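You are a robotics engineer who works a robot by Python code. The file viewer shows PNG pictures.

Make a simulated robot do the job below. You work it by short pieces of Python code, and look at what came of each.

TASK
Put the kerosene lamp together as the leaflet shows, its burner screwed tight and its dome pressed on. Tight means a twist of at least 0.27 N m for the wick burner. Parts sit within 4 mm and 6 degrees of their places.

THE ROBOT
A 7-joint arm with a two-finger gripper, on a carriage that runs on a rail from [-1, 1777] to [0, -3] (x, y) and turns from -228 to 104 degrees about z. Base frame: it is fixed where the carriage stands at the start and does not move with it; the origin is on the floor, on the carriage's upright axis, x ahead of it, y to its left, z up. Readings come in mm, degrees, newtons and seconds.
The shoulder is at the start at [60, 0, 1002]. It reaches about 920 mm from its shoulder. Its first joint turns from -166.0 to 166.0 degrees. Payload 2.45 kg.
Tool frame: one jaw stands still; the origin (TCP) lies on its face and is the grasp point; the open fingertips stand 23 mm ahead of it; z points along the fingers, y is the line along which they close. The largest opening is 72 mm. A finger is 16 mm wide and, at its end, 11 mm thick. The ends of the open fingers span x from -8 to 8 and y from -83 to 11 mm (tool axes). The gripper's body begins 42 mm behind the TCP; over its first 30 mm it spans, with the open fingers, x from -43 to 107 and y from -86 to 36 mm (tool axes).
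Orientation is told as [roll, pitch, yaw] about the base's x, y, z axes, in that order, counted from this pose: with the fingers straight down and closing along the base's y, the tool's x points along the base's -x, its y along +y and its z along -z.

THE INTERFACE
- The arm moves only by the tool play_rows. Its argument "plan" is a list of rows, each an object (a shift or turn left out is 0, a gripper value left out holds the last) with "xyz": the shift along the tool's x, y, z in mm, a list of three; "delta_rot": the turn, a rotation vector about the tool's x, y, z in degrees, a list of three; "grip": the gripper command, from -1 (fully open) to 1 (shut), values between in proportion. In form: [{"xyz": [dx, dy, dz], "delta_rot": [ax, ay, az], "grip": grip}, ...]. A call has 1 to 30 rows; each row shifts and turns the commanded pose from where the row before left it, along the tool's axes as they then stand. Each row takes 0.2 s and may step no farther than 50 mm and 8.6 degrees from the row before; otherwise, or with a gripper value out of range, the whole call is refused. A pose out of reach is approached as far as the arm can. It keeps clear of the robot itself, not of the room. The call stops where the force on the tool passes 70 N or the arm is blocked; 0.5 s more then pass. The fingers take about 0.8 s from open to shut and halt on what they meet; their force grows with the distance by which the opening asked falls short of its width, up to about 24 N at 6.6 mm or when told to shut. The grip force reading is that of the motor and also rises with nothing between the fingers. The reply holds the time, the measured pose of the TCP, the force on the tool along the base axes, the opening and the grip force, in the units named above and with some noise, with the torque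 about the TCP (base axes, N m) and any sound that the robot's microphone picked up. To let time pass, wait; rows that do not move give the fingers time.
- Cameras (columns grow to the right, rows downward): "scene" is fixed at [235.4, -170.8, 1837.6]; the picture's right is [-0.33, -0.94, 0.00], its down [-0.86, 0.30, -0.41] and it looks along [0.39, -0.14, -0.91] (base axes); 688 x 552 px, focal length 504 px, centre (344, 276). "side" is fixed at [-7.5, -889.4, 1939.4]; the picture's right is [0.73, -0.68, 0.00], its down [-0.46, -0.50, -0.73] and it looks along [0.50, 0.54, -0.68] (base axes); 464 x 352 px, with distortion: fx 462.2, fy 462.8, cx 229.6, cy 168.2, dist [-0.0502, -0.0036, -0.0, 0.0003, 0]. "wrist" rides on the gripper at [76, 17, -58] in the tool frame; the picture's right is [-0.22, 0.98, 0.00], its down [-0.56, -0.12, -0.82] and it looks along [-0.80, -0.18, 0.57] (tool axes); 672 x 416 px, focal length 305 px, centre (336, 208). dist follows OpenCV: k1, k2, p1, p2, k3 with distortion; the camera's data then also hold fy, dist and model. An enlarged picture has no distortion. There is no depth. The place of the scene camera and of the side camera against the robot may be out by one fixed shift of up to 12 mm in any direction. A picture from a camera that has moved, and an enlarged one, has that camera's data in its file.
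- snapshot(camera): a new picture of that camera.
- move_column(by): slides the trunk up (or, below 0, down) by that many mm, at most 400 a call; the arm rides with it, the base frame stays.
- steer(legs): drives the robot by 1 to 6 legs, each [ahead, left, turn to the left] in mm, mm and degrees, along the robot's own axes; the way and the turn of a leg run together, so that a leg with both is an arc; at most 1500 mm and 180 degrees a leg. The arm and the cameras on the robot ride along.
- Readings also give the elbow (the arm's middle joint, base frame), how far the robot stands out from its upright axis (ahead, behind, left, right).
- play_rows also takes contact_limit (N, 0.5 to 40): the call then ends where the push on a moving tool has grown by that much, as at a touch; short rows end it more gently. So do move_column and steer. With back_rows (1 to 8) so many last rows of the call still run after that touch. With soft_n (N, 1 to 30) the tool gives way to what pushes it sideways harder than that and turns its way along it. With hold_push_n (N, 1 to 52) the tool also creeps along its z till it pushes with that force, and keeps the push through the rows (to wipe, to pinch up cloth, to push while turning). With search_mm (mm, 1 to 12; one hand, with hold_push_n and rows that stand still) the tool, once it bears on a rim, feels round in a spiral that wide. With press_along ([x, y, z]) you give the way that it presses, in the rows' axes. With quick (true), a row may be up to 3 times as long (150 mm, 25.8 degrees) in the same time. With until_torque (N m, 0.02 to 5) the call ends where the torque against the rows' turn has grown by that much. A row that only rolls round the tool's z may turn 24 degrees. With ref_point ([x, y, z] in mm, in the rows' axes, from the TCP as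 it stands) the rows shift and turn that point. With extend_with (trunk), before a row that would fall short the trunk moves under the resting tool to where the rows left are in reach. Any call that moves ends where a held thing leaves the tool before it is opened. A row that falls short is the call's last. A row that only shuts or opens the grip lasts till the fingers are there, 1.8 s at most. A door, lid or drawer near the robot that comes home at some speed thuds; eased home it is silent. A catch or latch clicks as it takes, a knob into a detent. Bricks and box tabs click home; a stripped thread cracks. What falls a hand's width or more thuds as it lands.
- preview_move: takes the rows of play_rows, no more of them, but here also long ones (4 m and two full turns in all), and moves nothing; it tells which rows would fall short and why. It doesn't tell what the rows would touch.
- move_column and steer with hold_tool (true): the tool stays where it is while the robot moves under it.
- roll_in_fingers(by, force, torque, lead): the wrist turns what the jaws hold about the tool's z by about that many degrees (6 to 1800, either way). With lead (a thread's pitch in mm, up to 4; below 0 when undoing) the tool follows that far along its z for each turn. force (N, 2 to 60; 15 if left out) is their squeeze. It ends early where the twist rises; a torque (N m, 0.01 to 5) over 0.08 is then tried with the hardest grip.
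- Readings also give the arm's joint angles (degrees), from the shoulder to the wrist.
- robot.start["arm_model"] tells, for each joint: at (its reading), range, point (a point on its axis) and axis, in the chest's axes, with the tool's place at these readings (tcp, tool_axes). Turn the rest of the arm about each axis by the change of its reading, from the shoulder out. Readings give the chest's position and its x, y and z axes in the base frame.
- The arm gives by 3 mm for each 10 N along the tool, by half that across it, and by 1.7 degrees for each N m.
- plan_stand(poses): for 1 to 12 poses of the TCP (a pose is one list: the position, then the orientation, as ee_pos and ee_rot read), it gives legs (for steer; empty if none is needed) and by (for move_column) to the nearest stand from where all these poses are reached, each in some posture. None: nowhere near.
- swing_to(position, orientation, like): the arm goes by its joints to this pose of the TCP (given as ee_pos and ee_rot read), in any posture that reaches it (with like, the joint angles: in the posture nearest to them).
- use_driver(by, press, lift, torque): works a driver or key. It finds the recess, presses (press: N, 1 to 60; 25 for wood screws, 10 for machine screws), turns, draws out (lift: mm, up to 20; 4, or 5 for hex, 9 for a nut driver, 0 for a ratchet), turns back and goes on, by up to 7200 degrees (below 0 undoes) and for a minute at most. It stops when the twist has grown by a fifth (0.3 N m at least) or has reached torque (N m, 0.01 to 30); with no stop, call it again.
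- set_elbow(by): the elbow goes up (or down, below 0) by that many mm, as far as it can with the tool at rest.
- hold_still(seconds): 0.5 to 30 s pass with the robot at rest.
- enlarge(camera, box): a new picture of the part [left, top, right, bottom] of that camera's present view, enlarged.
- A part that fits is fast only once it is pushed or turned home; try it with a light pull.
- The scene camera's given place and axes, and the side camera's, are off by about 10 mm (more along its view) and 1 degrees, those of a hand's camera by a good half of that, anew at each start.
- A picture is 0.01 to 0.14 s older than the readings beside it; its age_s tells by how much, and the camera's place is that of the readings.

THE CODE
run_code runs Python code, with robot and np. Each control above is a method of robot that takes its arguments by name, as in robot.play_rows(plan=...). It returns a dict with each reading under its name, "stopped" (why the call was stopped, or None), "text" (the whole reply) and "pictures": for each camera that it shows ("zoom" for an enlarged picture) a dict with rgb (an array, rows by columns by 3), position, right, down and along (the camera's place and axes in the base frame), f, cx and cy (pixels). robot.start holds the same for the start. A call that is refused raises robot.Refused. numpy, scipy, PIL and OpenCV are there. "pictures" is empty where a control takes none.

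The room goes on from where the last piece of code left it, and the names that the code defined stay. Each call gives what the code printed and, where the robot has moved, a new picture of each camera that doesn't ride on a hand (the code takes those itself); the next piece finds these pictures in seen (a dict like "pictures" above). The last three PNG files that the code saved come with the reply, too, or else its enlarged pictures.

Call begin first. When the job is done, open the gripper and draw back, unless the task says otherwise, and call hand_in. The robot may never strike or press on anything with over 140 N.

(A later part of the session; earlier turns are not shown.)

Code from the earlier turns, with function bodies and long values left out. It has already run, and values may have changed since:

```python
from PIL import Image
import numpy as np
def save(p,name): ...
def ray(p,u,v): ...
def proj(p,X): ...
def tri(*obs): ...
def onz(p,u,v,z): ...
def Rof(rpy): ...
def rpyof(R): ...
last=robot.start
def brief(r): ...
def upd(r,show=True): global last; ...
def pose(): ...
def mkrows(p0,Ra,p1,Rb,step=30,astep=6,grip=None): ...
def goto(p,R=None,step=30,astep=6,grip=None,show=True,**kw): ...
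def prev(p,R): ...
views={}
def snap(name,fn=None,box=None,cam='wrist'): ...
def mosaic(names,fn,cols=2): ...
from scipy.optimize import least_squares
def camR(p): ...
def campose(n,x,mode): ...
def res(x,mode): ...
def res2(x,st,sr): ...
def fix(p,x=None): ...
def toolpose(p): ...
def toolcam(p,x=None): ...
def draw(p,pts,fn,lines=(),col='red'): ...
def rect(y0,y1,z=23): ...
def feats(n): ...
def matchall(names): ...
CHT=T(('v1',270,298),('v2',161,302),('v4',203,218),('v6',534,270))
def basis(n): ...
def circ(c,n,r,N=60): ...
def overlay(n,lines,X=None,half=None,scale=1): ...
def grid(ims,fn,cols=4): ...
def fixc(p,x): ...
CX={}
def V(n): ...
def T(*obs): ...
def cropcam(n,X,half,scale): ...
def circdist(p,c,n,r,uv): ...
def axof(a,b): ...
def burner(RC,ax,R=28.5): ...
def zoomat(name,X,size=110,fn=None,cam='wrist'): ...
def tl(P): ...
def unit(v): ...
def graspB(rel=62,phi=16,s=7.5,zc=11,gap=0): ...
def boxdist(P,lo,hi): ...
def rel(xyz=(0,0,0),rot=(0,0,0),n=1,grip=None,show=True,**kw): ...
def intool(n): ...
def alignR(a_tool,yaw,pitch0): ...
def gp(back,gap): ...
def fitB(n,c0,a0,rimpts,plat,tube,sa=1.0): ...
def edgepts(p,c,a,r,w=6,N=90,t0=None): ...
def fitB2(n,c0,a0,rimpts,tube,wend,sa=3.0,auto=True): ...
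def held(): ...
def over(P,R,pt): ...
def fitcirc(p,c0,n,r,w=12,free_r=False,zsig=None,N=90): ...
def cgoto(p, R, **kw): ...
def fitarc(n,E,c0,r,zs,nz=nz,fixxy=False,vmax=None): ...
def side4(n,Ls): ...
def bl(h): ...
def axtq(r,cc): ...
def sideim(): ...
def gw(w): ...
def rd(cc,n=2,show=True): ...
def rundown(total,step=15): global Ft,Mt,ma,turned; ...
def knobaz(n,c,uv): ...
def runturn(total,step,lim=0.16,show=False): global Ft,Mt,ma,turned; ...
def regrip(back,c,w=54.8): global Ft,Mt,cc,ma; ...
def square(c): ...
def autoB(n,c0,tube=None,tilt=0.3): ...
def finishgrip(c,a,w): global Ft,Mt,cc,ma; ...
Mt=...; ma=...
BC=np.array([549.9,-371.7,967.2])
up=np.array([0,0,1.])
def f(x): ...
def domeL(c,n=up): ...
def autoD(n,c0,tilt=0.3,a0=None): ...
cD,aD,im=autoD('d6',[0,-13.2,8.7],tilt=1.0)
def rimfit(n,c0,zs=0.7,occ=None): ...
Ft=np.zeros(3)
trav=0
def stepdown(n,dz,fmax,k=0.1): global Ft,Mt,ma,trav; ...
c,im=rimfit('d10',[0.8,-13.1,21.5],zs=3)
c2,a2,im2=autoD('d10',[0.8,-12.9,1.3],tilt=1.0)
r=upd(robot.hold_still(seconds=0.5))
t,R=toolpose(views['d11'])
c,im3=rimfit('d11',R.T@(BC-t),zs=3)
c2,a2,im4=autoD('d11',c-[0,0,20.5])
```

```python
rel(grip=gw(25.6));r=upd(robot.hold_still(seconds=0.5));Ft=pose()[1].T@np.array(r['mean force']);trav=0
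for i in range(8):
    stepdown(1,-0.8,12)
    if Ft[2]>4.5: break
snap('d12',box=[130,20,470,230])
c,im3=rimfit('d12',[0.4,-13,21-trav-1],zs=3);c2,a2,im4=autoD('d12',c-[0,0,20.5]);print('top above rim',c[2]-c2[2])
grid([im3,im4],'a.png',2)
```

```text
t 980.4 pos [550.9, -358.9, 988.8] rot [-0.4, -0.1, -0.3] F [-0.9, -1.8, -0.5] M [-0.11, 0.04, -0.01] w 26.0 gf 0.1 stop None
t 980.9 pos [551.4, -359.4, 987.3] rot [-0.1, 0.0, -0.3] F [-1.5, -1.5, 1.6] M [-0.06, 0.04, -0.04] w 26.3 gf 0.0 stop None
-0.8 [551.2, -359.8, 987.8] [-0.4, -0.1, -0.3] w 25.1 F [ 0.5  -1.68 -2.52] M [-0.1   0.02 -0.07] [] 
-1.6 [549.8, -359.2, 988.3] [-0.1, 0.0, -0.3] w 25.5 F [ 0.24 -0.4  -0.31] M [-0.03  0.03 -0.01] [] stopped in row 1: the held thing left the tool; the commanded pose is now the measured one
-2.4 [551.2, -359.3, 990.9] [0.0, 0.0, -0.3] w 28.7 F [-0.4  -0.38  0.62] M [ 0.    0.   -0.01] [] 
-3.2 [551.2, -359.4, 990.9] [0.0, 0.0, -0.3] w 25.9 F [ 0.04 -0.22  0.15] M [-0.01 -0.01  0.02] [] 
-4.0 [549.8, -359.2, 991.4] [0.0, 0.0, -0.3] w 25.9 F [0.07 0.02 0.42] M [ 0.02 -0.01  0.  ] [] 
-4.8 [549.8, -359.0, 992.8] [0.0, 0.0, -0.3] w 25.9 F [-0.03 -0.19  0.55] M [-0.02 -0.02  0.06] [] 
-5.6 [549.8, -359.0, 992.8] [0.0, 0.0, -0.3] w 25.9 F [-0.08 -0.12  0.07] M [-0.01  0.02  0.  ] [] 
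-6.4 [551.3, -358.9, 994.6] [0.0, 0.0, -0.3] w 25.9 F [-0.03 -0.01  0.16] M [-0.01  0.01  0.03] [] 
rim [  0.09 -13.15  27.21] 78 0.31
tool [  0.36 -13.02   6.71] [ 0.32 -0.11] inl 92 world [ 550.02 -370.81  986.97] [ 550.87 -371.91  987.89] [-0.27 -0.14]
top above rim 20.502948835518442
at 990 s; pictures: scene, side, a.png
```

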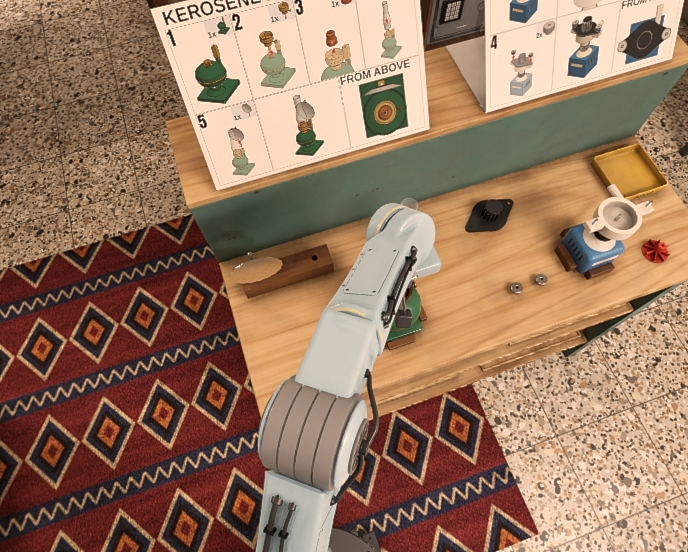

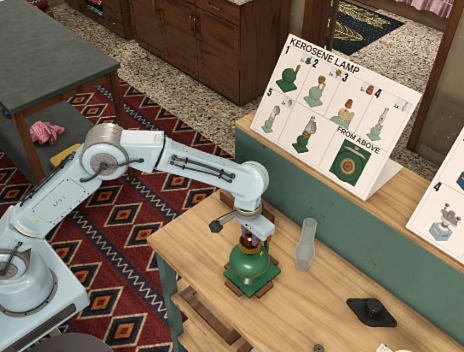

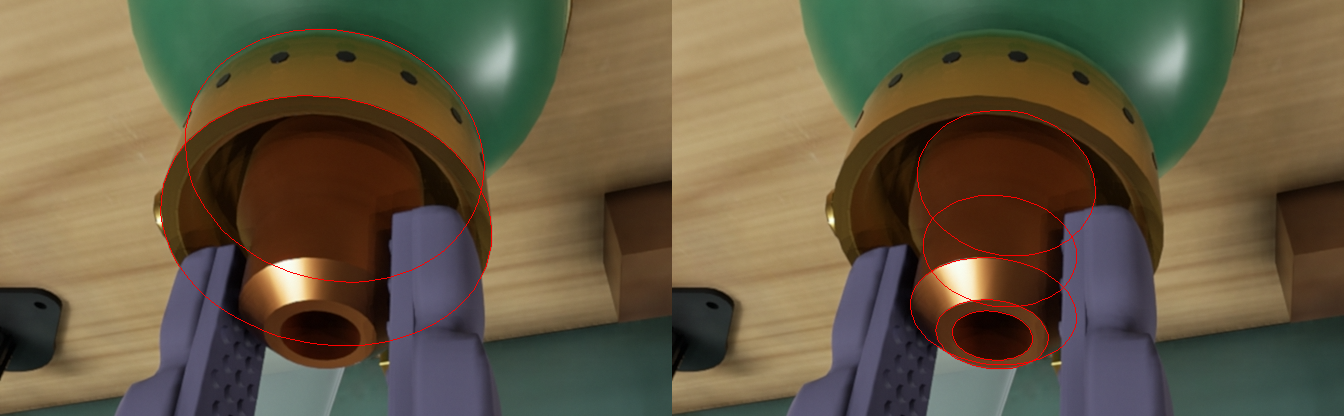

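```python
rel(grip=gw(36));rel([0,3,0]);rel([0,0,-26],n=3)
rel([0.3,-16,0],n=2,grip=1);rel(grip=1);upd(robot.hold_still(seconds=0.5),False)
snap('d13',box=[180,20,520,230])
c,im3=rimfit('d13',[0,0,53.2],zs=1);Image.fromarray(im3).save('a.png')
```

```text
t 990.4 pos [551.3, -358.9, 994.6] rot [0.0, 0.0, -0.3] F [0.3, 0.3, 0.4] M [0.03, 0.03, -0.03] w 36.1 gf 0.0 stop None
t 990.9 pos [552.2, -354.7, 994.7] rot [0.0, 0.0, -0.3] F [0.0, -0.7, 0.0] M [0.03, 0.02, 0.0] w 36.1 gf 0.1 stop None
t 992.0 pos [552.0, -356.6, 1022.1] rot [0.0, 0.0, -0.3] F [0.4, -0.1, -0.7] M [-0.02, -0.01, 0.03] w 36.1 gf 0.0 stop None
t 992.7 pos [550.5, -373.8, 1020.6] rot [0.0, 0.0, -0.3] F [-0.3, -0.3, 0.3] M [0.01, 0.0, 0.04] w 0.0 gf 18.7 stop None
t 993.0 pos [550.4, -373.6, 1020.3] rot [0.0, 0.0, -0.3] F [-0.6, -0.1, -0.1] M [0.01, -0.01, -0.03] w 0.0 gf 18.8 stop None
rim [ 0.61  0.67 52.95] 79 0.3
at 994 s; pictures: scene, side, a.png
```

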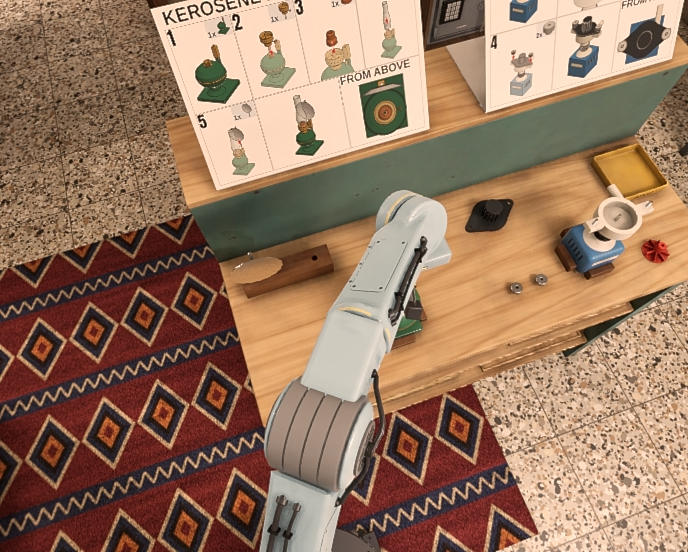

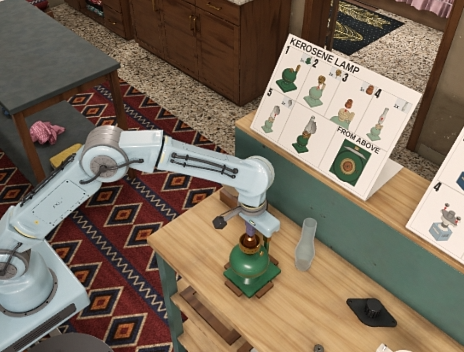

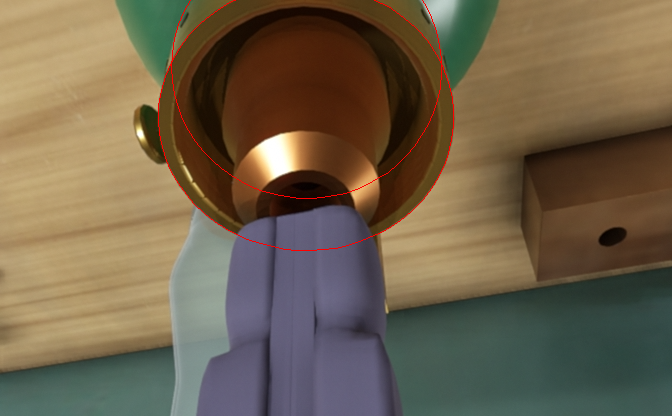

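```python
rel([0.5,0.5,7.5],n=2,contact_limit=3);Ft=np.zeros(3);trav=0
stepdown(22,1.2,34)
snap('d14',box=[180,20,520,230])
c,im3=rimfit('d14',[0,0,43],zs=3);Image.fromarray(im3).save('a.png')
```

```text
t 994.3 pos [549.8, -372.8, 1012.1] rot [0.0, 0.0, -0.3] F [-1.0, -0.4, 0.4] M [-0.02, -0.02, 0.01] w 0.0 gf 18.9 stop None
1.2 [549.7, -372.3, 1010.8] [0.0, 0.0, -0.3] w 0.0 F [-0.08 -0.05 -0.49] M [ 0.01  0.01 -0.02] [] 
2.4 [549.7, -371.8, 1010.7] [-0.1, 0.0, -0.3] w 0.0 F [ 0.18 -1.17 -2.64] M [ 0.04  0.01 -0.01] [] 
3.6 [549.3, -372.0, 1011.4] [-0.2, -0.1, -0.5] w 0.0 F [-0.04 -2.53 -6.41] M [0.02 0.06 0.02] [] 
4.8 [549.3, -372.0, 1011.4] [-0.1, -0.1, -0.5] w 0.0 F [-0.39 -0.81 -6.35] M [ 0.02 -0.01 -0.01] [] 
6.0 [549.2, -371.9, 1011.4] [-0.1, -0.2, -0.5] w 0.0 F [  0.11  -1.12 -10.15] M [ 0.01  0.04 -0.01] [] 
7.2 [549.2, -371.9, 1011.4] [-0.1, -0.2, -0.5] w 0.0 F [ -0.21  -1.18 -12.42] M [ 0.01  0.03 -0.03] [] 
8.4 [549.1, -372.0, 1011.4] [-0.2, -0.2, -0.3] w 0.0 F [ -0.56  -1.17 -15.99] M [-0.04  0.08 -0.06] [] 
9.6 [549.0, -372.2, 1011.4] [-0.2, -0.2, -0.3] w 0.0 F [  0.2   -1.66 -16.27] M [-0.05  0.07 -0.05] [] 
10.8 [549.0, -372.3, 1011.4] [-0.1, -0.1, -0.3] w 0.0 F [  1.58  -0.29 -17.99] M [-0.08  0.16 -0.02] [] 
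12.0 [549.0, -372.3, 1011.4] [-0.2, -0.2, -0.3] w 0.0 F [  1.76  -0.26 -22.14] M [-0.1   0.15  0.02] [] 
13.2 [548.8, -372.3, 1011.4] [-0.1, -0.4, -0.4] w 0.0 F [ -0.92  -0.59 -24.08] M [-0.03  0.11 -0.01] [] 
14.4 [548.9, -372.5, 1011.4] [-0.1, -0.3, -0.4] w 0.0 F [  1.38   0.25 -25.79] M [-0.08  0.15 -0.01] [] 
15.6 [548.9, -372.5, 1011.4] [-0.1, -0.3, -0.4] w 0.0 F [  1.35  -0.12 -27.61] M [-0.07  0.18 -0.01] [] 
16.8 [548.9, -372.6, 1011.4] [-0.3, -0.4, -0.5] w 0.0 F [  1.02   1.93 -29.41] M [-0.11  0.15  0.02] [] 
18.0 [548.8, -372.5, 1011.4] [-0.4, -0.4, -0.5] w 0.0 F [  1.15  -0.47 -33.39] M [-0.08  0.15  0.02] [] 
19.2 [548.8, -372.4, 1011.4] [-0.4, -0.5, -0.5] w 0.0 F [  0.87  -0.01 -35.09] M [-0.11  0.2  -0.04] [] 
rim [-0.61  0.09 44.37] 95 0.29
at 1009 s; pictures: scene, side, a.png
```

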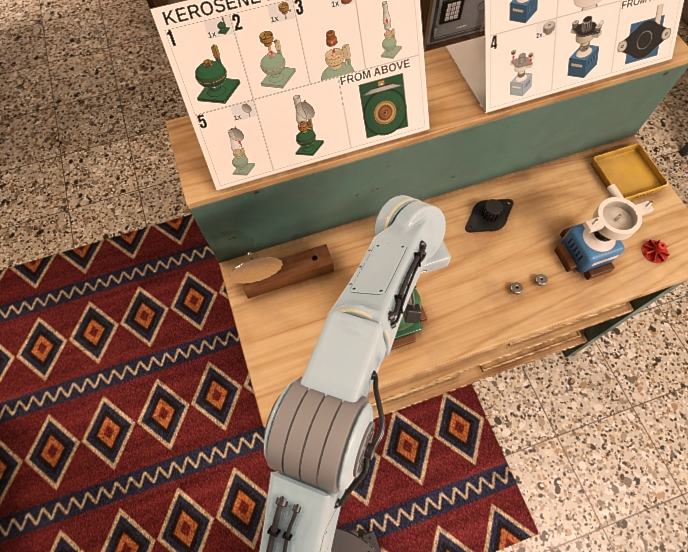

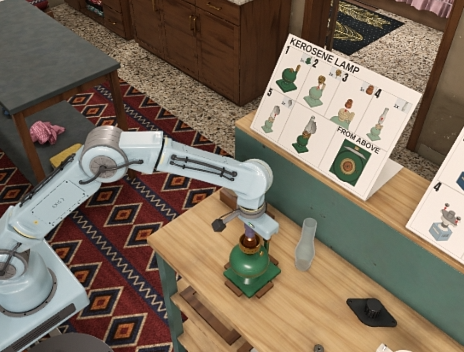

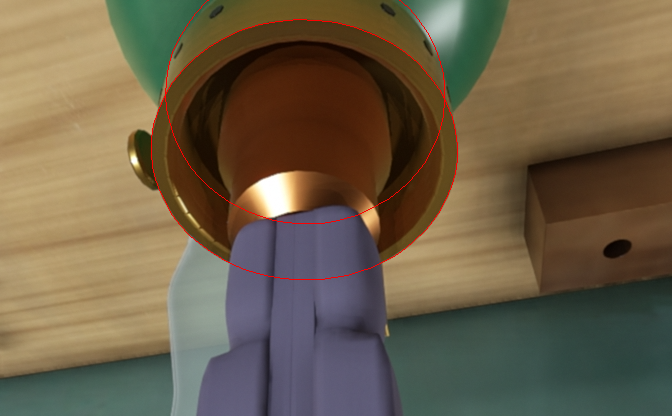

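```python
rel([0,0,-28],n=6);rel(grip=gw(40));rel([0,19,0],n=2);upd(robot.hold_still(seconds=0.5),False)
snap('d15',box=[130,0,470,210]);t,R=toolpose(views['d15'])
c,im3=rimfit('d15',R.T@(BC-t),zs=3);c2,a2,im4=autoD('d15',c-[0,0,20.5]);print('top above rim',c[2]-c2[2])
rel([c2[0],0,c2[2]-9.5],n=3,contact_limit=3);upd(robot.hold_still(seconds=0.5),False)
snap('d16',box=[130,20,470,230]);c3,a3,im5=autoD('d16',[0,c2[1],9.5])
grid([im4,im5],'a.png',2)
```

```text
t 1011.0 pos [549.9, -371.3, 1022.0] rot [-0.1, -0.2, -0.4] F [-0.3, 0.5, -0.2] M [0.0, -0.02, 0.0] w 0.0 gf 19.0 stop None
t 1011.8 pos [550.0, -371.4, 1022.3] rot [-0.1, -0.2, -0.4] F [-0.1, 0.0, -0.2] M [0.01, -0.01, 0.01] w 40.1 gf 0.0 stop None
t 1012.7 pos [550.2, -352.6, 1021.9] rot [-0.1, -0.2, -0.4] F [-0.6, -0.2, 0.6] M [-0.01, -0.02, 0.04] w 40.1 gf 0.0 stop None
rim [ -0.38 -19.51  54.63] 106 0.34
tool [ -0.18 -19.41  34.14] [0.26 0.06] inl 96 world [ 550.43 -370.61  987.  ] [ 550.26 -372.38  987.8 ] [-0.21  0.11]
top above rim 20.493001777423736
t 1014.5 pos [548.8, -352.8, 997.0] rot [-0.1, -0.2, -0.4] F [0.3, 0.1, 0.2] M [0.0, -0.01, 0.0] w 40.1 gf 0.2 stop None
tool [ -2.06 -18.92   9.65] [0.2  0.11] inl 96 world [ 550.44 -369.7   987.07] [ 550.76 -371.65  987.89] [-0.06  0.05]
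at 1015 s; pictures: scene, side, a.png
```

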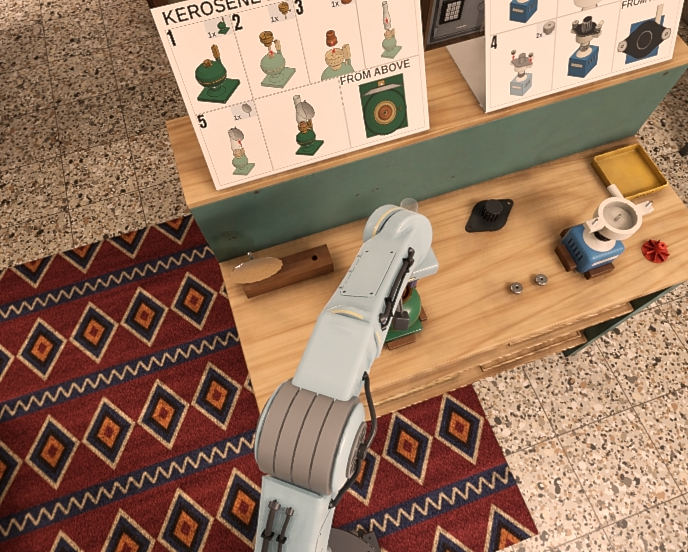

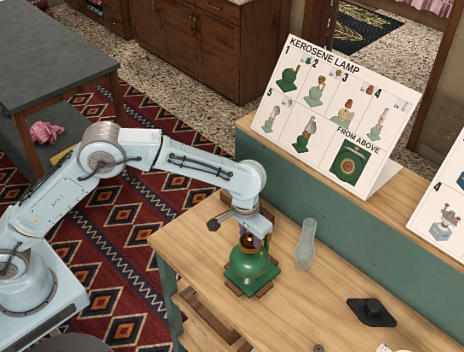

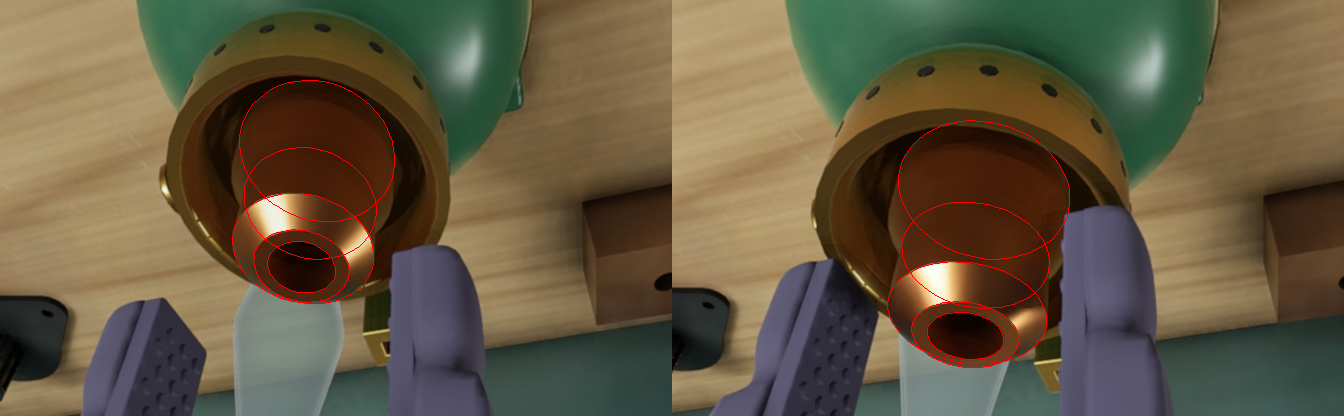

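```python
rel([c3[0]*0.8,c3[1]+13.1,0],n=2,contact_limit=3)
rel(grip=gw(22.5));r=upd(robot.hold_still(seconds=0.5));Ft=pose()[1].T@np.array(r['mean force']);trav=0
for i in range(8):
    stepdown(1,-0.5,12)
    if Ft[2]>2.2: break
r=upd(robot.hold_still(seconds=1.5));print(r['mean force'])
snap('d17',box=[130,20,470,230])
c,im3=rimfit('d17',[0,-13,30],zs=3);c2,a2,im4=autoD('d17',[0,-13,9.6]);print('top above rim',c[2]-c2[2])
grid([im3,im4],'a.png',2)
```

```text
t 1015.9 pos [550.8, -358.3, 997.0] rot [-0.1, -0.2, -0.4] F [-0.4, -0.6, 0.0] M [0.0, -0.01, 0.04] w 40.1 gf 0.1 stop None
t 1016.7 pos [550.7, -358.5, 997.0] rot [-0.1, -0.2, -0.4] F [0.6, 0.5, -0.1] M [0.02, -0.01, -0.01] w 25.5 gf 9.3 stop None
t 1017.2 pos [550.7, -358.5, 997.0] rot [-0.1, -0.2, -0.4] F [-0.8, -0.9, 0.3] M [-0.02, -0.03, 0.02] w 25.5 gf 9.4 stop None
-0.5 [550.7, -358.5, 997.0] [-0.1, -0.2, -0.4] w 25.5 F [-0.26 -0.25  0.15] M [-0.01  0.   -0.02] [] 
-1.0 [550.7, -358.6, 997.1] [-0.1, -0.2, -0.4] w 25.5 F [ 0.43 -0.16  2.35] M [-0.02  0.   -0.02] [] 
t 1020.4 pos [550.7, -358.6, 997.1] rot [-0.1, -0.2, -0.4] F [-1.4, -0.3, -3.3] M [0.02, 0.01, -0.01] w 25.5 gf 9.3 stop None
[-0.4, 0.26, -3.0]
rim [ -0.44 -12.78  29.68] 74 0.29
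tool [ -0.18 -12.64   9.15] [ 0.29 -0.05] inl 92 world [ 549.74 -369.99  986.54] [ 550.82 -371.26  987.98] [-0.25  0.07]
top above rim 20.531327757453546
at 1020 s; pictures: scene, side, a.png
```

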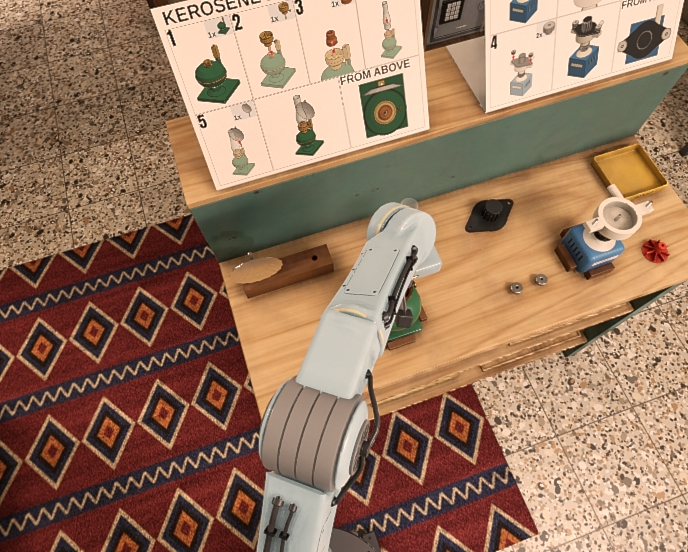

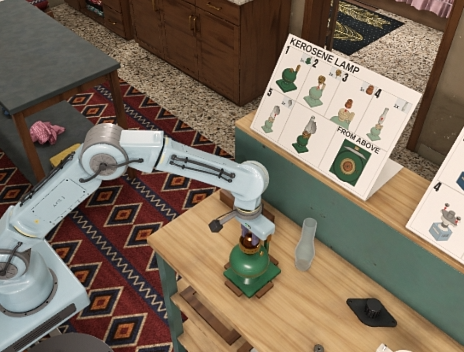

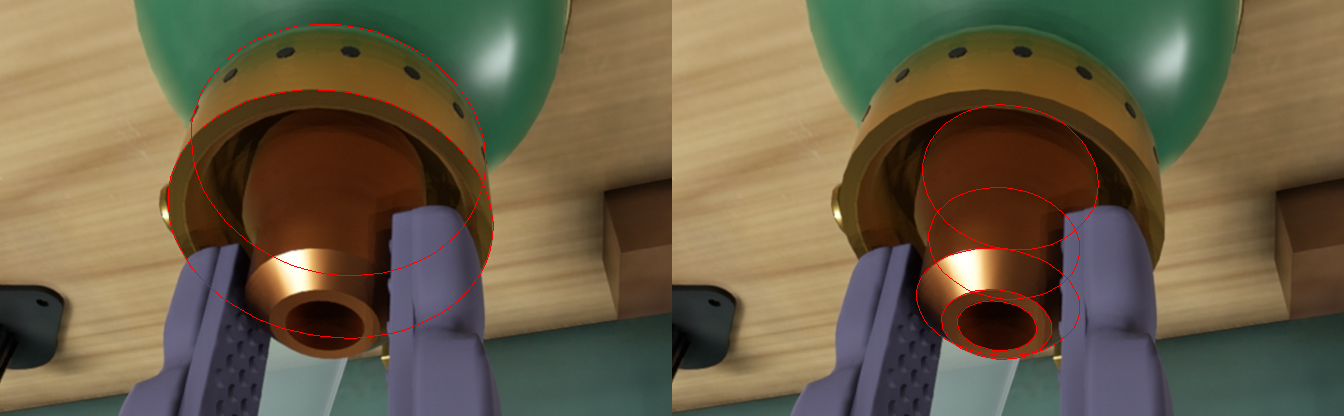

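```python
rel([0,0,1.0],show=False);rel(grip=gw(36),show=False);rel([0,4,0],show=False);rel([0,0,-70],n=4,grip=gw(36));rel(grip=-1,show=False)
q=fixc(robot.start['pictures']['scene'],CX['scene'])
for uv in[(190,207),(500,120)]:
    o,dv=ray(q,*uv);print('wall top',o+dv*(798-o[0])/dv[0])
q2=fixc(robot.start['pictures']['side'],CX['side'])
print('leaflet',tri((q,217,188),(q2,250,127)),tri((q,428,129),(q2,365,200)))
goto([620,-410,1070],[0,10,0]);upd(robot.hold_still(seconds=0.5),False)
snap('g1');zoomat('g1t',CHT,170);
goto([690,-400,1050],[0,15,0]);upd(robot.hold_still(seconds=0.5),False)
snap('g2');zoomat('g2t',CHT,200);
mosaic(['g1','g1t','g2','g2t'],'a.png')
zoomat('gs',[696,-452,890],125,'b.png',cam='side')
```

```text
t 1023.2 pos [553.5, -355.4, 1066.0] rot [-0.1, -0.1, -0.4] F [-0.3, 0.3, -0.2] M [0.07, 0.01, 0.02] w 36.4 gf 0.0 stop None
wall top [ 798.    -55.93 1039.84]
wall top [ 798.   -685.84 1025.38]
leaflet (array([ 806.96, -113.5 , 1058.89]), array([0.42, 0.42])) (array([ 812.22, -531.86, 1047.63]), array([1.96, 1.96]))
t 1025.6 pos [601.7, -400.5, 1068.1] rot [-0.2, 7.5, -0.1] F [0.2, -0.3, -0.1] M [0.0, -0.01, -0.01] w 72.1 gf 0.2 stop None
t 1027.0 pos [602.3, -398.0, 1068.6] rot [-0.2, 7.5, -0.1] F [0.5, 0.0, -0.9] M [-0.04, 0.0, 0.02] w 72.1 gf 0.0 stop None
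at 1027 s; pictures: scene, side, a.png, b.png
```

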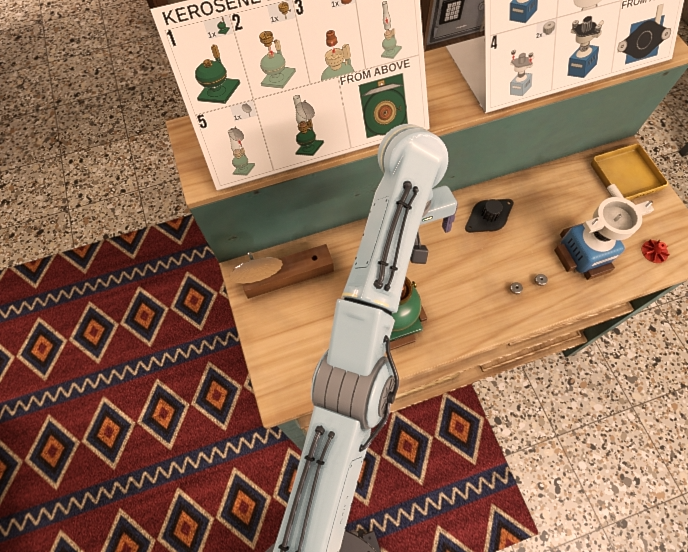

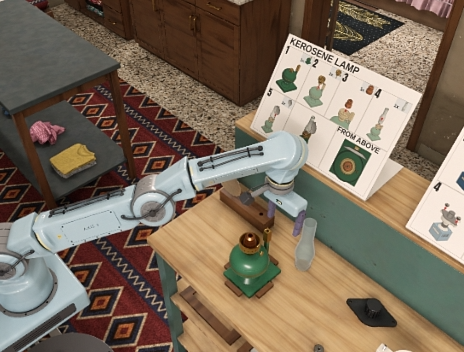

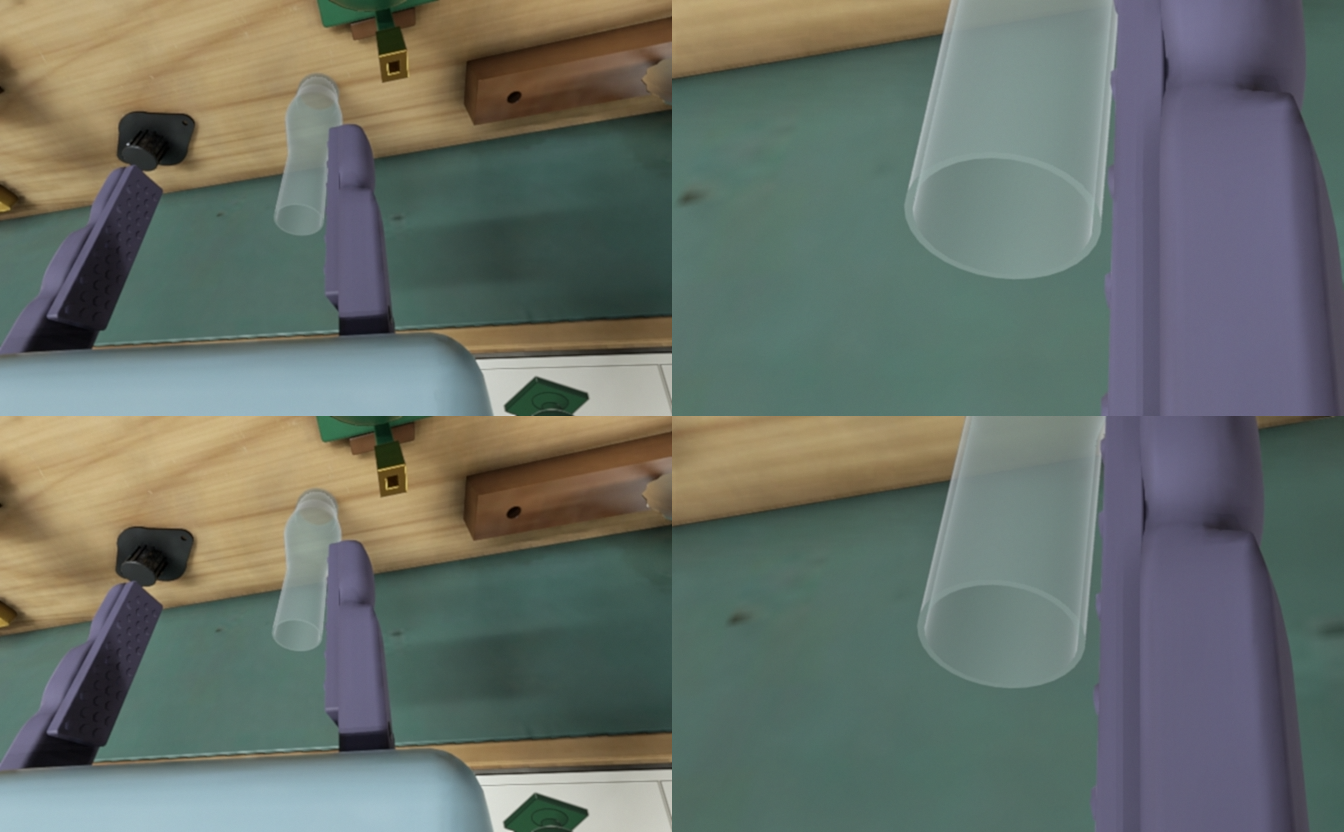

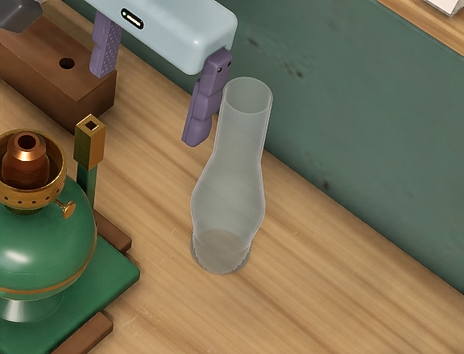

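```python
print(last['text'])
goto([540,-330,1090],[0,0,0])
upd(robot.move_column(by=95,hold_tool=True));print(last['chest position'])
goto([540,-330,1100],[0,0,-100],show=False);goto([540,-330,1100],[0,0,-180],show=False)
Rc=Rof([0,30,148])
goto([620,-400,1080],Rc);print(last['joint angles'],last['elbow'])
prev([687,-467,965],Rc)
goto([690,-470,1050],Rc);upd(robot.hold_still(seconds=0.5),False);print(last['joint angles'],last['elbow'])
snap('g3','a.png');zoomat('g3t',CHT-[0,0,30],280,'b.png')
```

```text
clock: 1027.5
ee_pos: [602.3, -398.4, 1068.4]
ee_rot: [-0.2, 7.5, -0.1]
ft_force: [1.0, 0.2, -0.5]
mean force: [-0.41, -0.05, 0.08]
moment: [-0.04, -0.02, -0.03]
grip_width: 72.1
gripper_force: 0.1
joint angles: [33.8, 66.1, -15.5, 10.6, -45.2, 141.3, -92.9]
elbow: [374.7, -226.2, 1136.0]
trunk travel left (down, up): [-487.0, 103.0]
robot x, y, heading: [0.3, 1.6, 0.0]
stands out: [682.0, 228.0, 1987.0, 485.0]
chest position: [0.1, -0.2, 1004.0]
chest axes: [[1.0, 0.0, 0.0], [0.0, 1.0, 0.0], [0.0, 0.0, 1.0]]
t 1029.7 pos [544.3, -331.1, 1088.4] rot [-0.1, 0.0, 0.0] F [-0.6, -0.4, 0.6] M [-0.01, 0.03, 0.03] w 72.1 gf 0.0 stop None
t 1031.8 pos [544.1, -331.5, 1087.5] rot [-0.1, 0.0, -0.1] F [0.4, 0.3, -0.4] M [-0.02, 0.01, -0.01] w 72.1 gf 0.0 stop None
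[0.3, 0.8, 1096.4]
t 1040.9 pos [621.9, -400.8, 1081.7] rot [0.1, 29.9, 148.1] F [0.0, -0.4, 1.1] M [-0.01, 0.01, 0.0] w 72.1 gf 0.1 stop None
[8.1, 52.7, -53.5, 78.6, 50.6, 53.9, 120.6] [389.2, -78.1, 1325.8]
every row is in reach
t 1042.2 pos [688.0, -468.6, 1049.6] rot [0.1, 29.8, 148.2] F [-0.3, -0.2, -0.3] M [-0.02, 0.02, 0.03] w 72.1 gf 0.1 stop None
[20.9, 68.2, -53.8, 45.9, 46.0, 65.0, 132.1] [409.1, -169.5, 1229.4]
at 1043 s; pictures: scene, side, a.png, b.png
```

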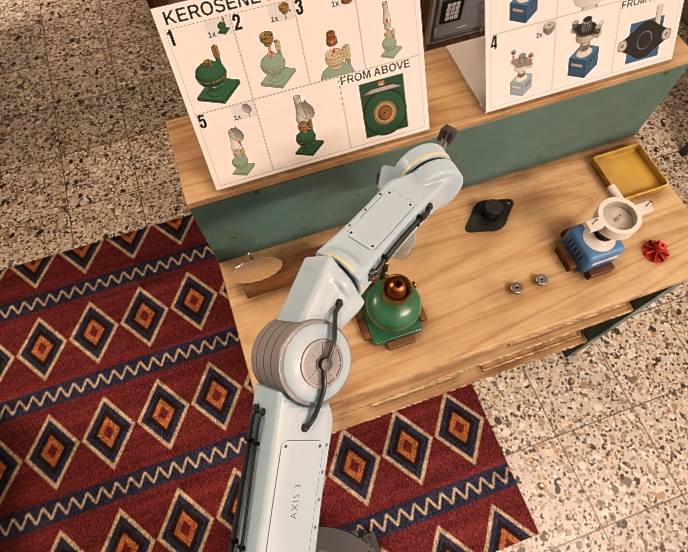

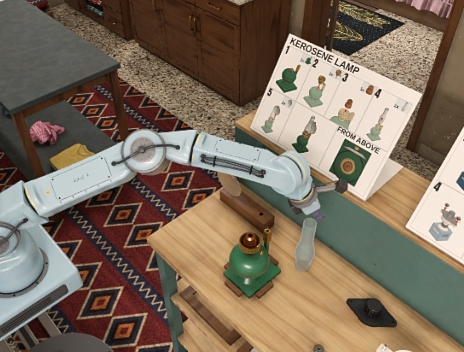

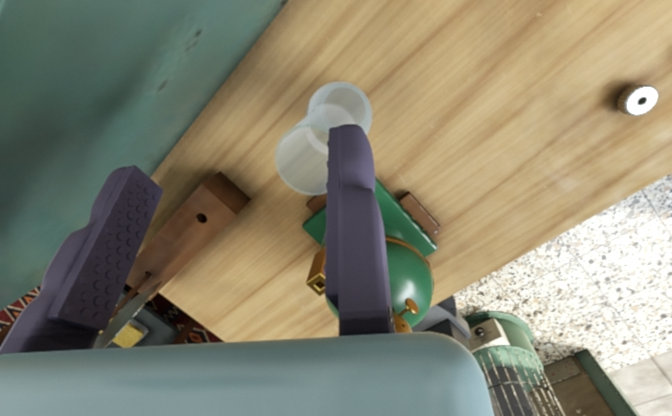

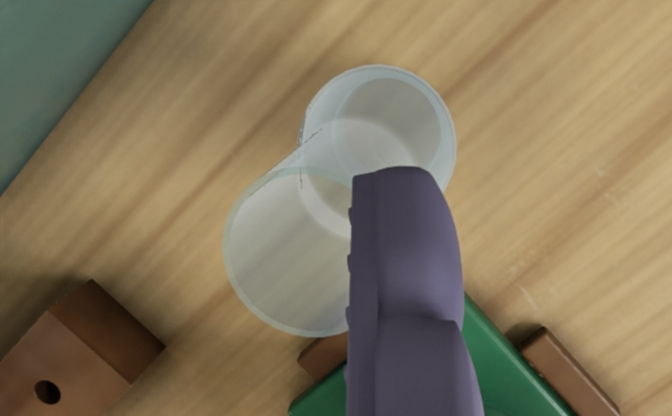

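```python
obs=[('g1t',[(233,205),(260,166),(320,153),(390,172),(429,225),(400,266),(340,279),(270,258)]),('g2t',[(246,210),(270,176),(322,164),(380,181),(413,226),(388,260),(337,272),(278,254)]),('g3t',[(223,245),(240,198),(290,169),(235,292),(270,325),(315,337)]),('gs',[(222,95),(247,77),(272,96),(247,114)])]
def f(x):
    return np.concatenate([circdist(V(n),x[:3]+x[4+3*i:7+3*i],up,x[3],E)/0.2 for i,(n,E) in enumerate(obs)]+[x[4:]/np.r_[[0.9]*9,[2]*3]])
s=least_squares(f,np.r_[696.5,-451.5,986,18,np.zeros(12)],jac='3-point');print(s.x,np.abs(s.fun).max())
GT=s.x[:3];GR=s.x[3];off=s.x[4:].reshape(4,3)
def chimL(top,n=up,H=188,rb=24): 
    top=np.array(top);return [circ(top,n,GR),circ(top-n*H,n,rb),circ(top-n*(H-48),n,29.5)]
H=GT[2]-799
grid([overlay('g3t',chimL(GT+off[2],H=H)),overlay('g1',chimL(GT+off[0],H=H))],'a.png',2)
zoomat('gs2',[696,-452,830],78,cam='side');Image.fromarray(overlay('gs2',chimL(GT+off[3],H=H))).resize((928,704),Image.BICUBIC).save('b.png')
zoomat('gc2',[696,-452,830],115,cam='scene');save(views['gc2'],'c.png')
```

```text
[ 695.2  -451.1   989.11   17.81   -0.26    0.08   -0.24    0.42   -0.61    0.44    0.01    0.98    0.04   -0.86   -2.2    -1.21] 1.1571010685897654
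at 1043 s; pictures: a.png, b.png, c.png
```

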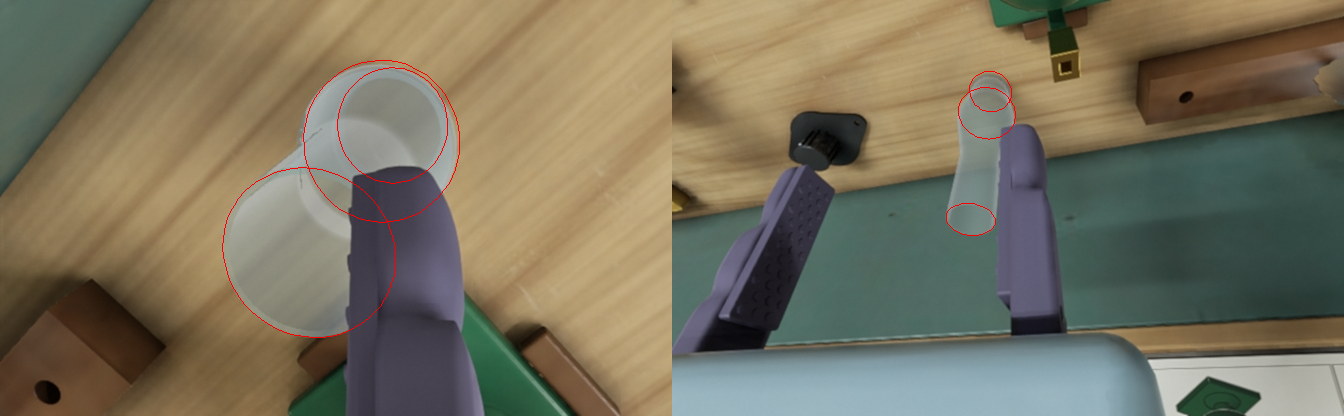

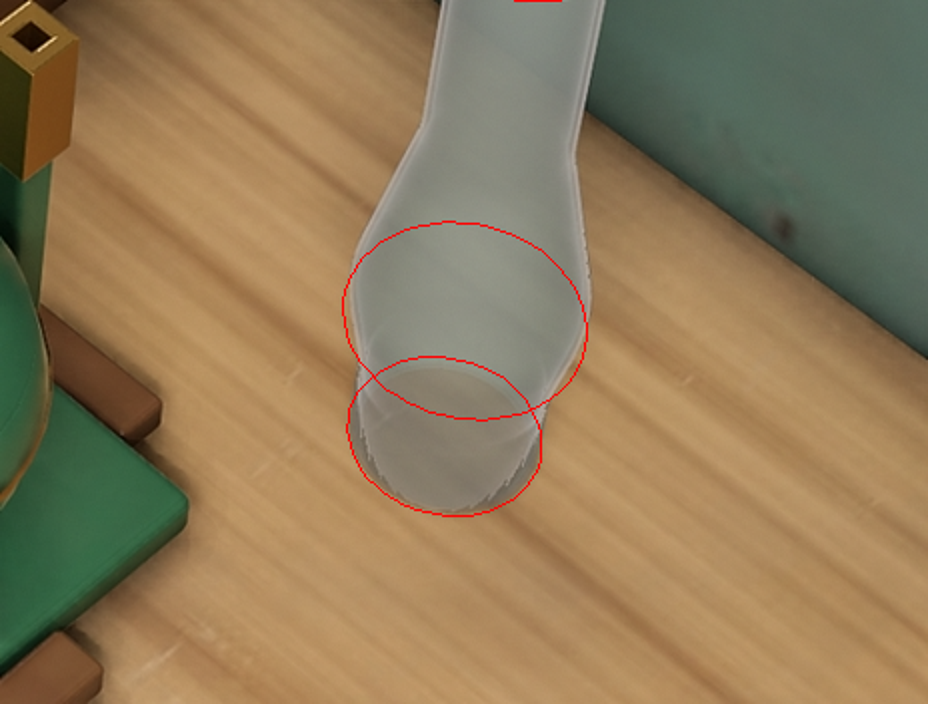

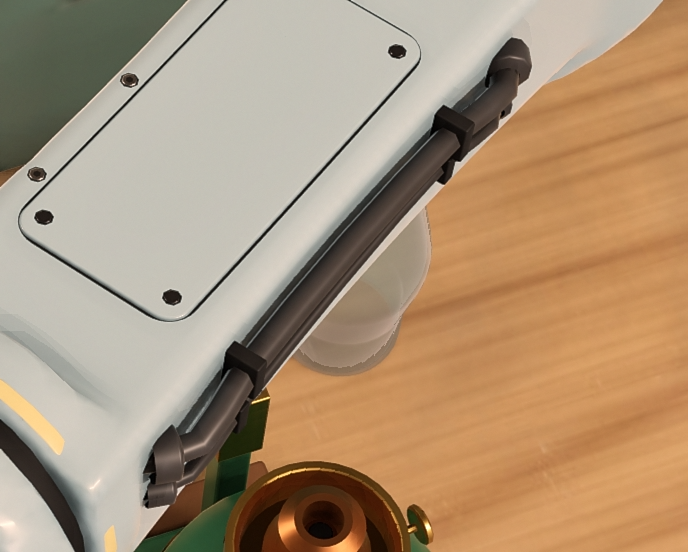

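```python
def gpc(gap): return GT-[0,0,20]+Rc@[0,18.0+gap,-5]
goto(gpc(10)+[0,0,50],Rc,grip=gw(58))
goto(gpc(10),Rc,contact_limit=2,step=10);upd(robot.hold_still(seconds=0.5),False);print(last['joint angles'])
snap('g4',box=[130,90,430,276]);t,R=toolpose(views['g4']);g0=R.T@(GT-t);nG=pose()[1].T@[0,0,-1];print(g0,nG)
pc=toolcam(views['g4']);grid([views['g4']['rgb'],draw(pc,[],None,chimL(g0,-nG,H=190,rb=23))],'a.png',2)
zoomat('gs',[696,-452,950],100,'b.png',cam='side')
```

```text
t 1043.5 pos [678.2, -472.4, 1021.2] rot [-0.3, 29.9, 147.3] F [0.2, -0.3, 0.0] M [0.01, -0.01, -0.01] w 57.8 gf 0.0 stop None
t 1046.0 pos [678.8, -475.3, 973.3] rot [0.2, 29.8, 148.2] F [0.1, 0.2, -0.3] M [-0.01, 0.0, 0.01] w 57.8 gf 0.1 stop None
[21.0, 71.6, -49.4, 52.1, 52.5, 55.2, 128.1]
[ 11.2  -27.98 -12.04] [-0.5  -0.    0.87]
at 1047 s; pictures: scene, side, a.png, b.png
```

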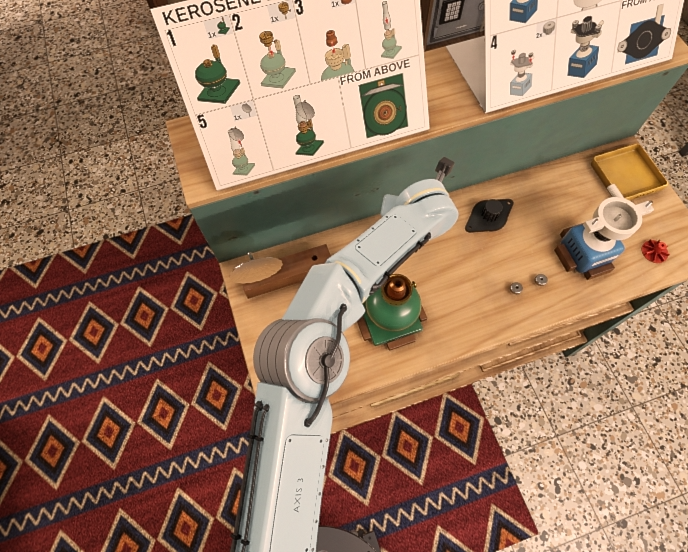

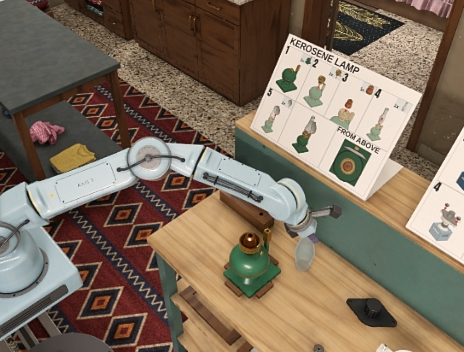

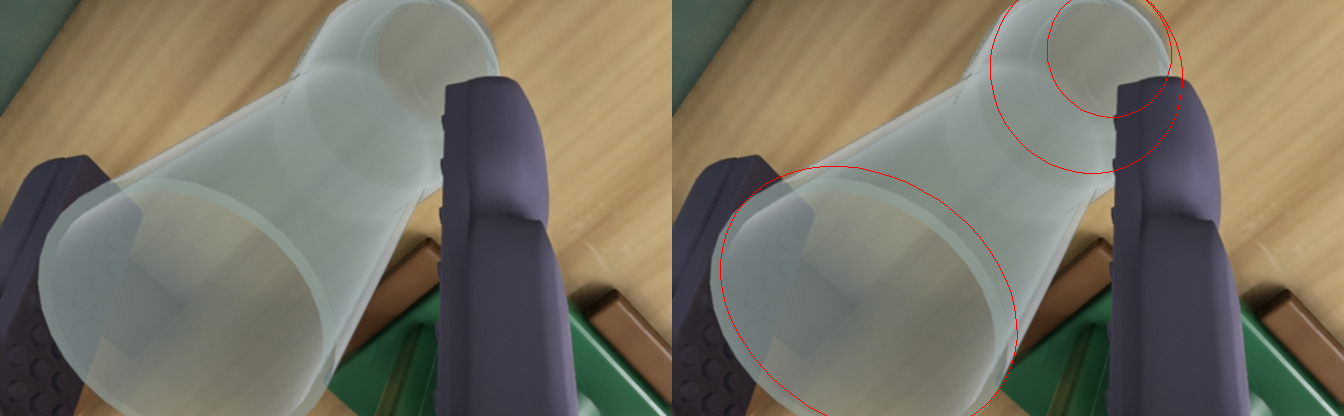

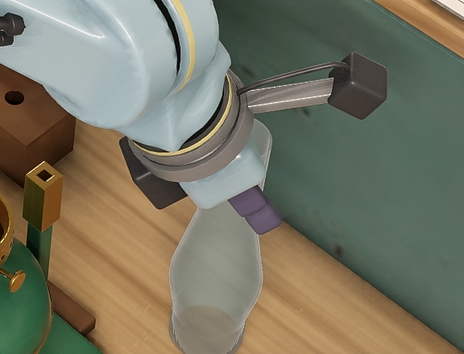

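```python
def topfit(n,g0,nG,E=None,free=False):
    pc=toolcam(views[n]);c=np.array(g0,float)
    for it in range(3):
        if E is None or it>0: E=edgepts(pc,c,nG,GR,4,90) if len(edgepts(pc,c,nG,GR,4,90))>15 else E
        def f(x): return np.r_[circdist(pc,x,nG,GR,E)/0.15,((x-g0)@nG)/1.5]
        s=least_squares(f,c,jac='3-point',loss='soft_l1');c=s.x
    print('top',c,len(E),np.median(np.abs(s.fun)).round(2));return c
g=topfit('g4',g0,nG,np.array([(39,275),(50,228),(80,195),(140,177),(210,187),(280,232),(325,300),(333,350),(55,335),(100,395)]))
ctr=g+nG*20;print(ctr)
rel([ctr[0],ctr[1]+18.3+0.5,ctr[2]-5],n=4,contact_limit=2)
rel(grip=gw(42));upd(robot.hold_still(seconds=0.5),False)
snap('g5',box=[150,80,480,284]);g=topfit('g5',np.array([0,-18.8,5])-20*nG,nG)
pc=toolcam(views['g5']);grid([views['g5']['rgb'],draw(pc,[],None,chimL(g,-nG,H=190,rb=23))],'a.png',2)
```

```text
top [ 11.09 -28.99 -13.3 ] 60 0.2
[  1.15 -29.08   4.05]
t 1047.8 pos [683.5, -467.8, 974.1] rot [0.3, 30.1, 148.2] F [-0.4, 0.5, 0.0] M [0.01, -0.01, -0.03] w 57.8 gf 0.1 stop None
t 1048.3 pos [683.5, -468.0, 974.2] rot [0.1, 30.0, 148.7] F [1.0, -0.3, 0.2] M [0.01, 0.03, 0.03] w 42.1 gf 0.3 stop None
top [ 10.16 -19.69 -12.24] 71 0.2
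at 1049 s; pictures: scene, side, a.png
```

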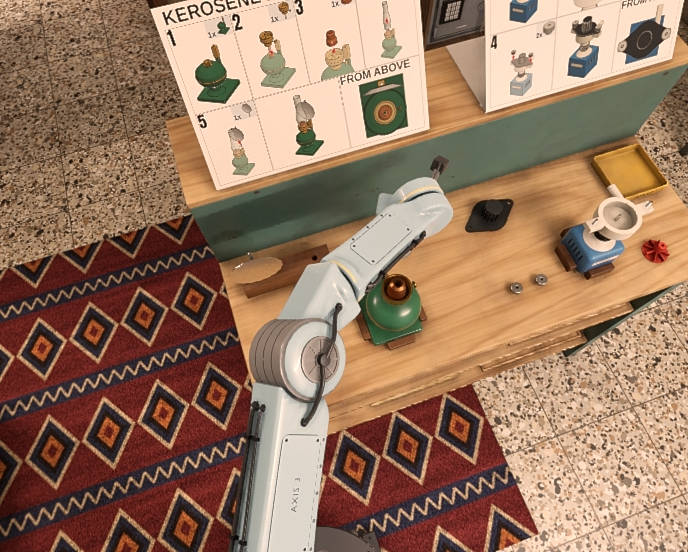

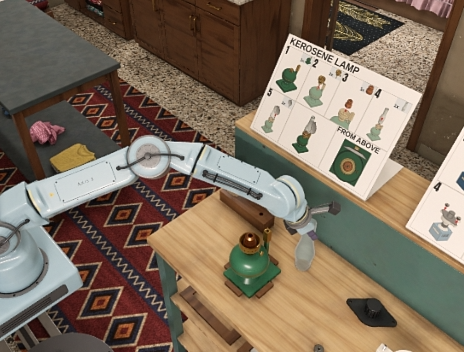

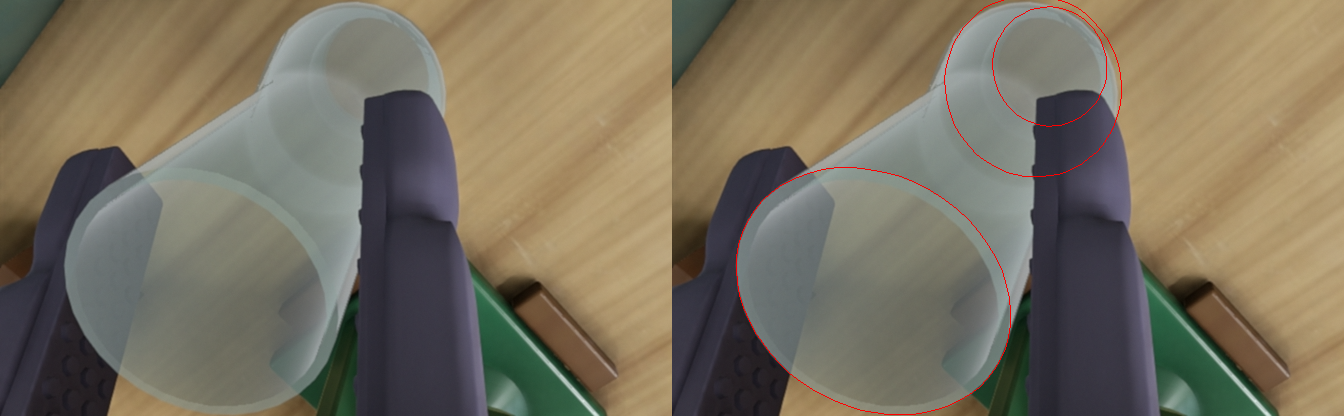

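```python
rel([0,-1.2,0],contact_limit=2)
rel(grip=gw(30.5));r=upd(robot.hold_still(seconds=0.5));print(r['mean force'])
snap('g6',box=[150,60,480,284])
rel(-15*nG,n=5,contact_limit=5);r=upd(robot.hold_still(seconds=1.5));print(r['mean force'])
snap('g7',box=[150,60,480,284]);mosaic(['g6','g7'],'a.png')
zoomat('gs',[696,-452,880],110,'b.png',cam='side')
```

```text
t 1049.5 pos [685.4, -466.8, 974.6] rot [0.2, 30.0, 148.7] F [-0.4, 0.6, -0.7] M [0.01, -0.02, -0.01] w 42.1 gf 0.0 stop None
t 1050.2 pos [685.4, -466.8, 974.8] rot [0.3, 30.1, 148.8] F [0.0, 0.0, 0.1] M [0.04, -0.01, 0.01] w 35.6 gf 18.5 stop None
t 1050.7 pos [685.3, -466.8, 974.8] rot [0.2, 30.1, 148.8] F [1.1, 0.1, -0.4] M [0.02, -0.01, 0.0] w 35.6 gf 14.7 stop None
[0.11, -0.16, 0.26]
t 1052.1 pos [683.8, -465.4, 989.1] rot [0.3, 30.1, 148.8] F [0.5, -0.4, -0.4] M [-0.02, 0.02, -0.03] w 35.6 gf 14.4 stop None
t 1053.6 pos [683.8, -465.5, 989.0] rot [0.3, 30.1, 148.8] F [0.6, 0.0, -1.4] M [-0.01, 0.0, 0.0] w 35.6 gf 14.3 stop None
[-0.12, 0.05, -1.04]
at 1054 s; pictures: scene, side, a.png, b.png
```

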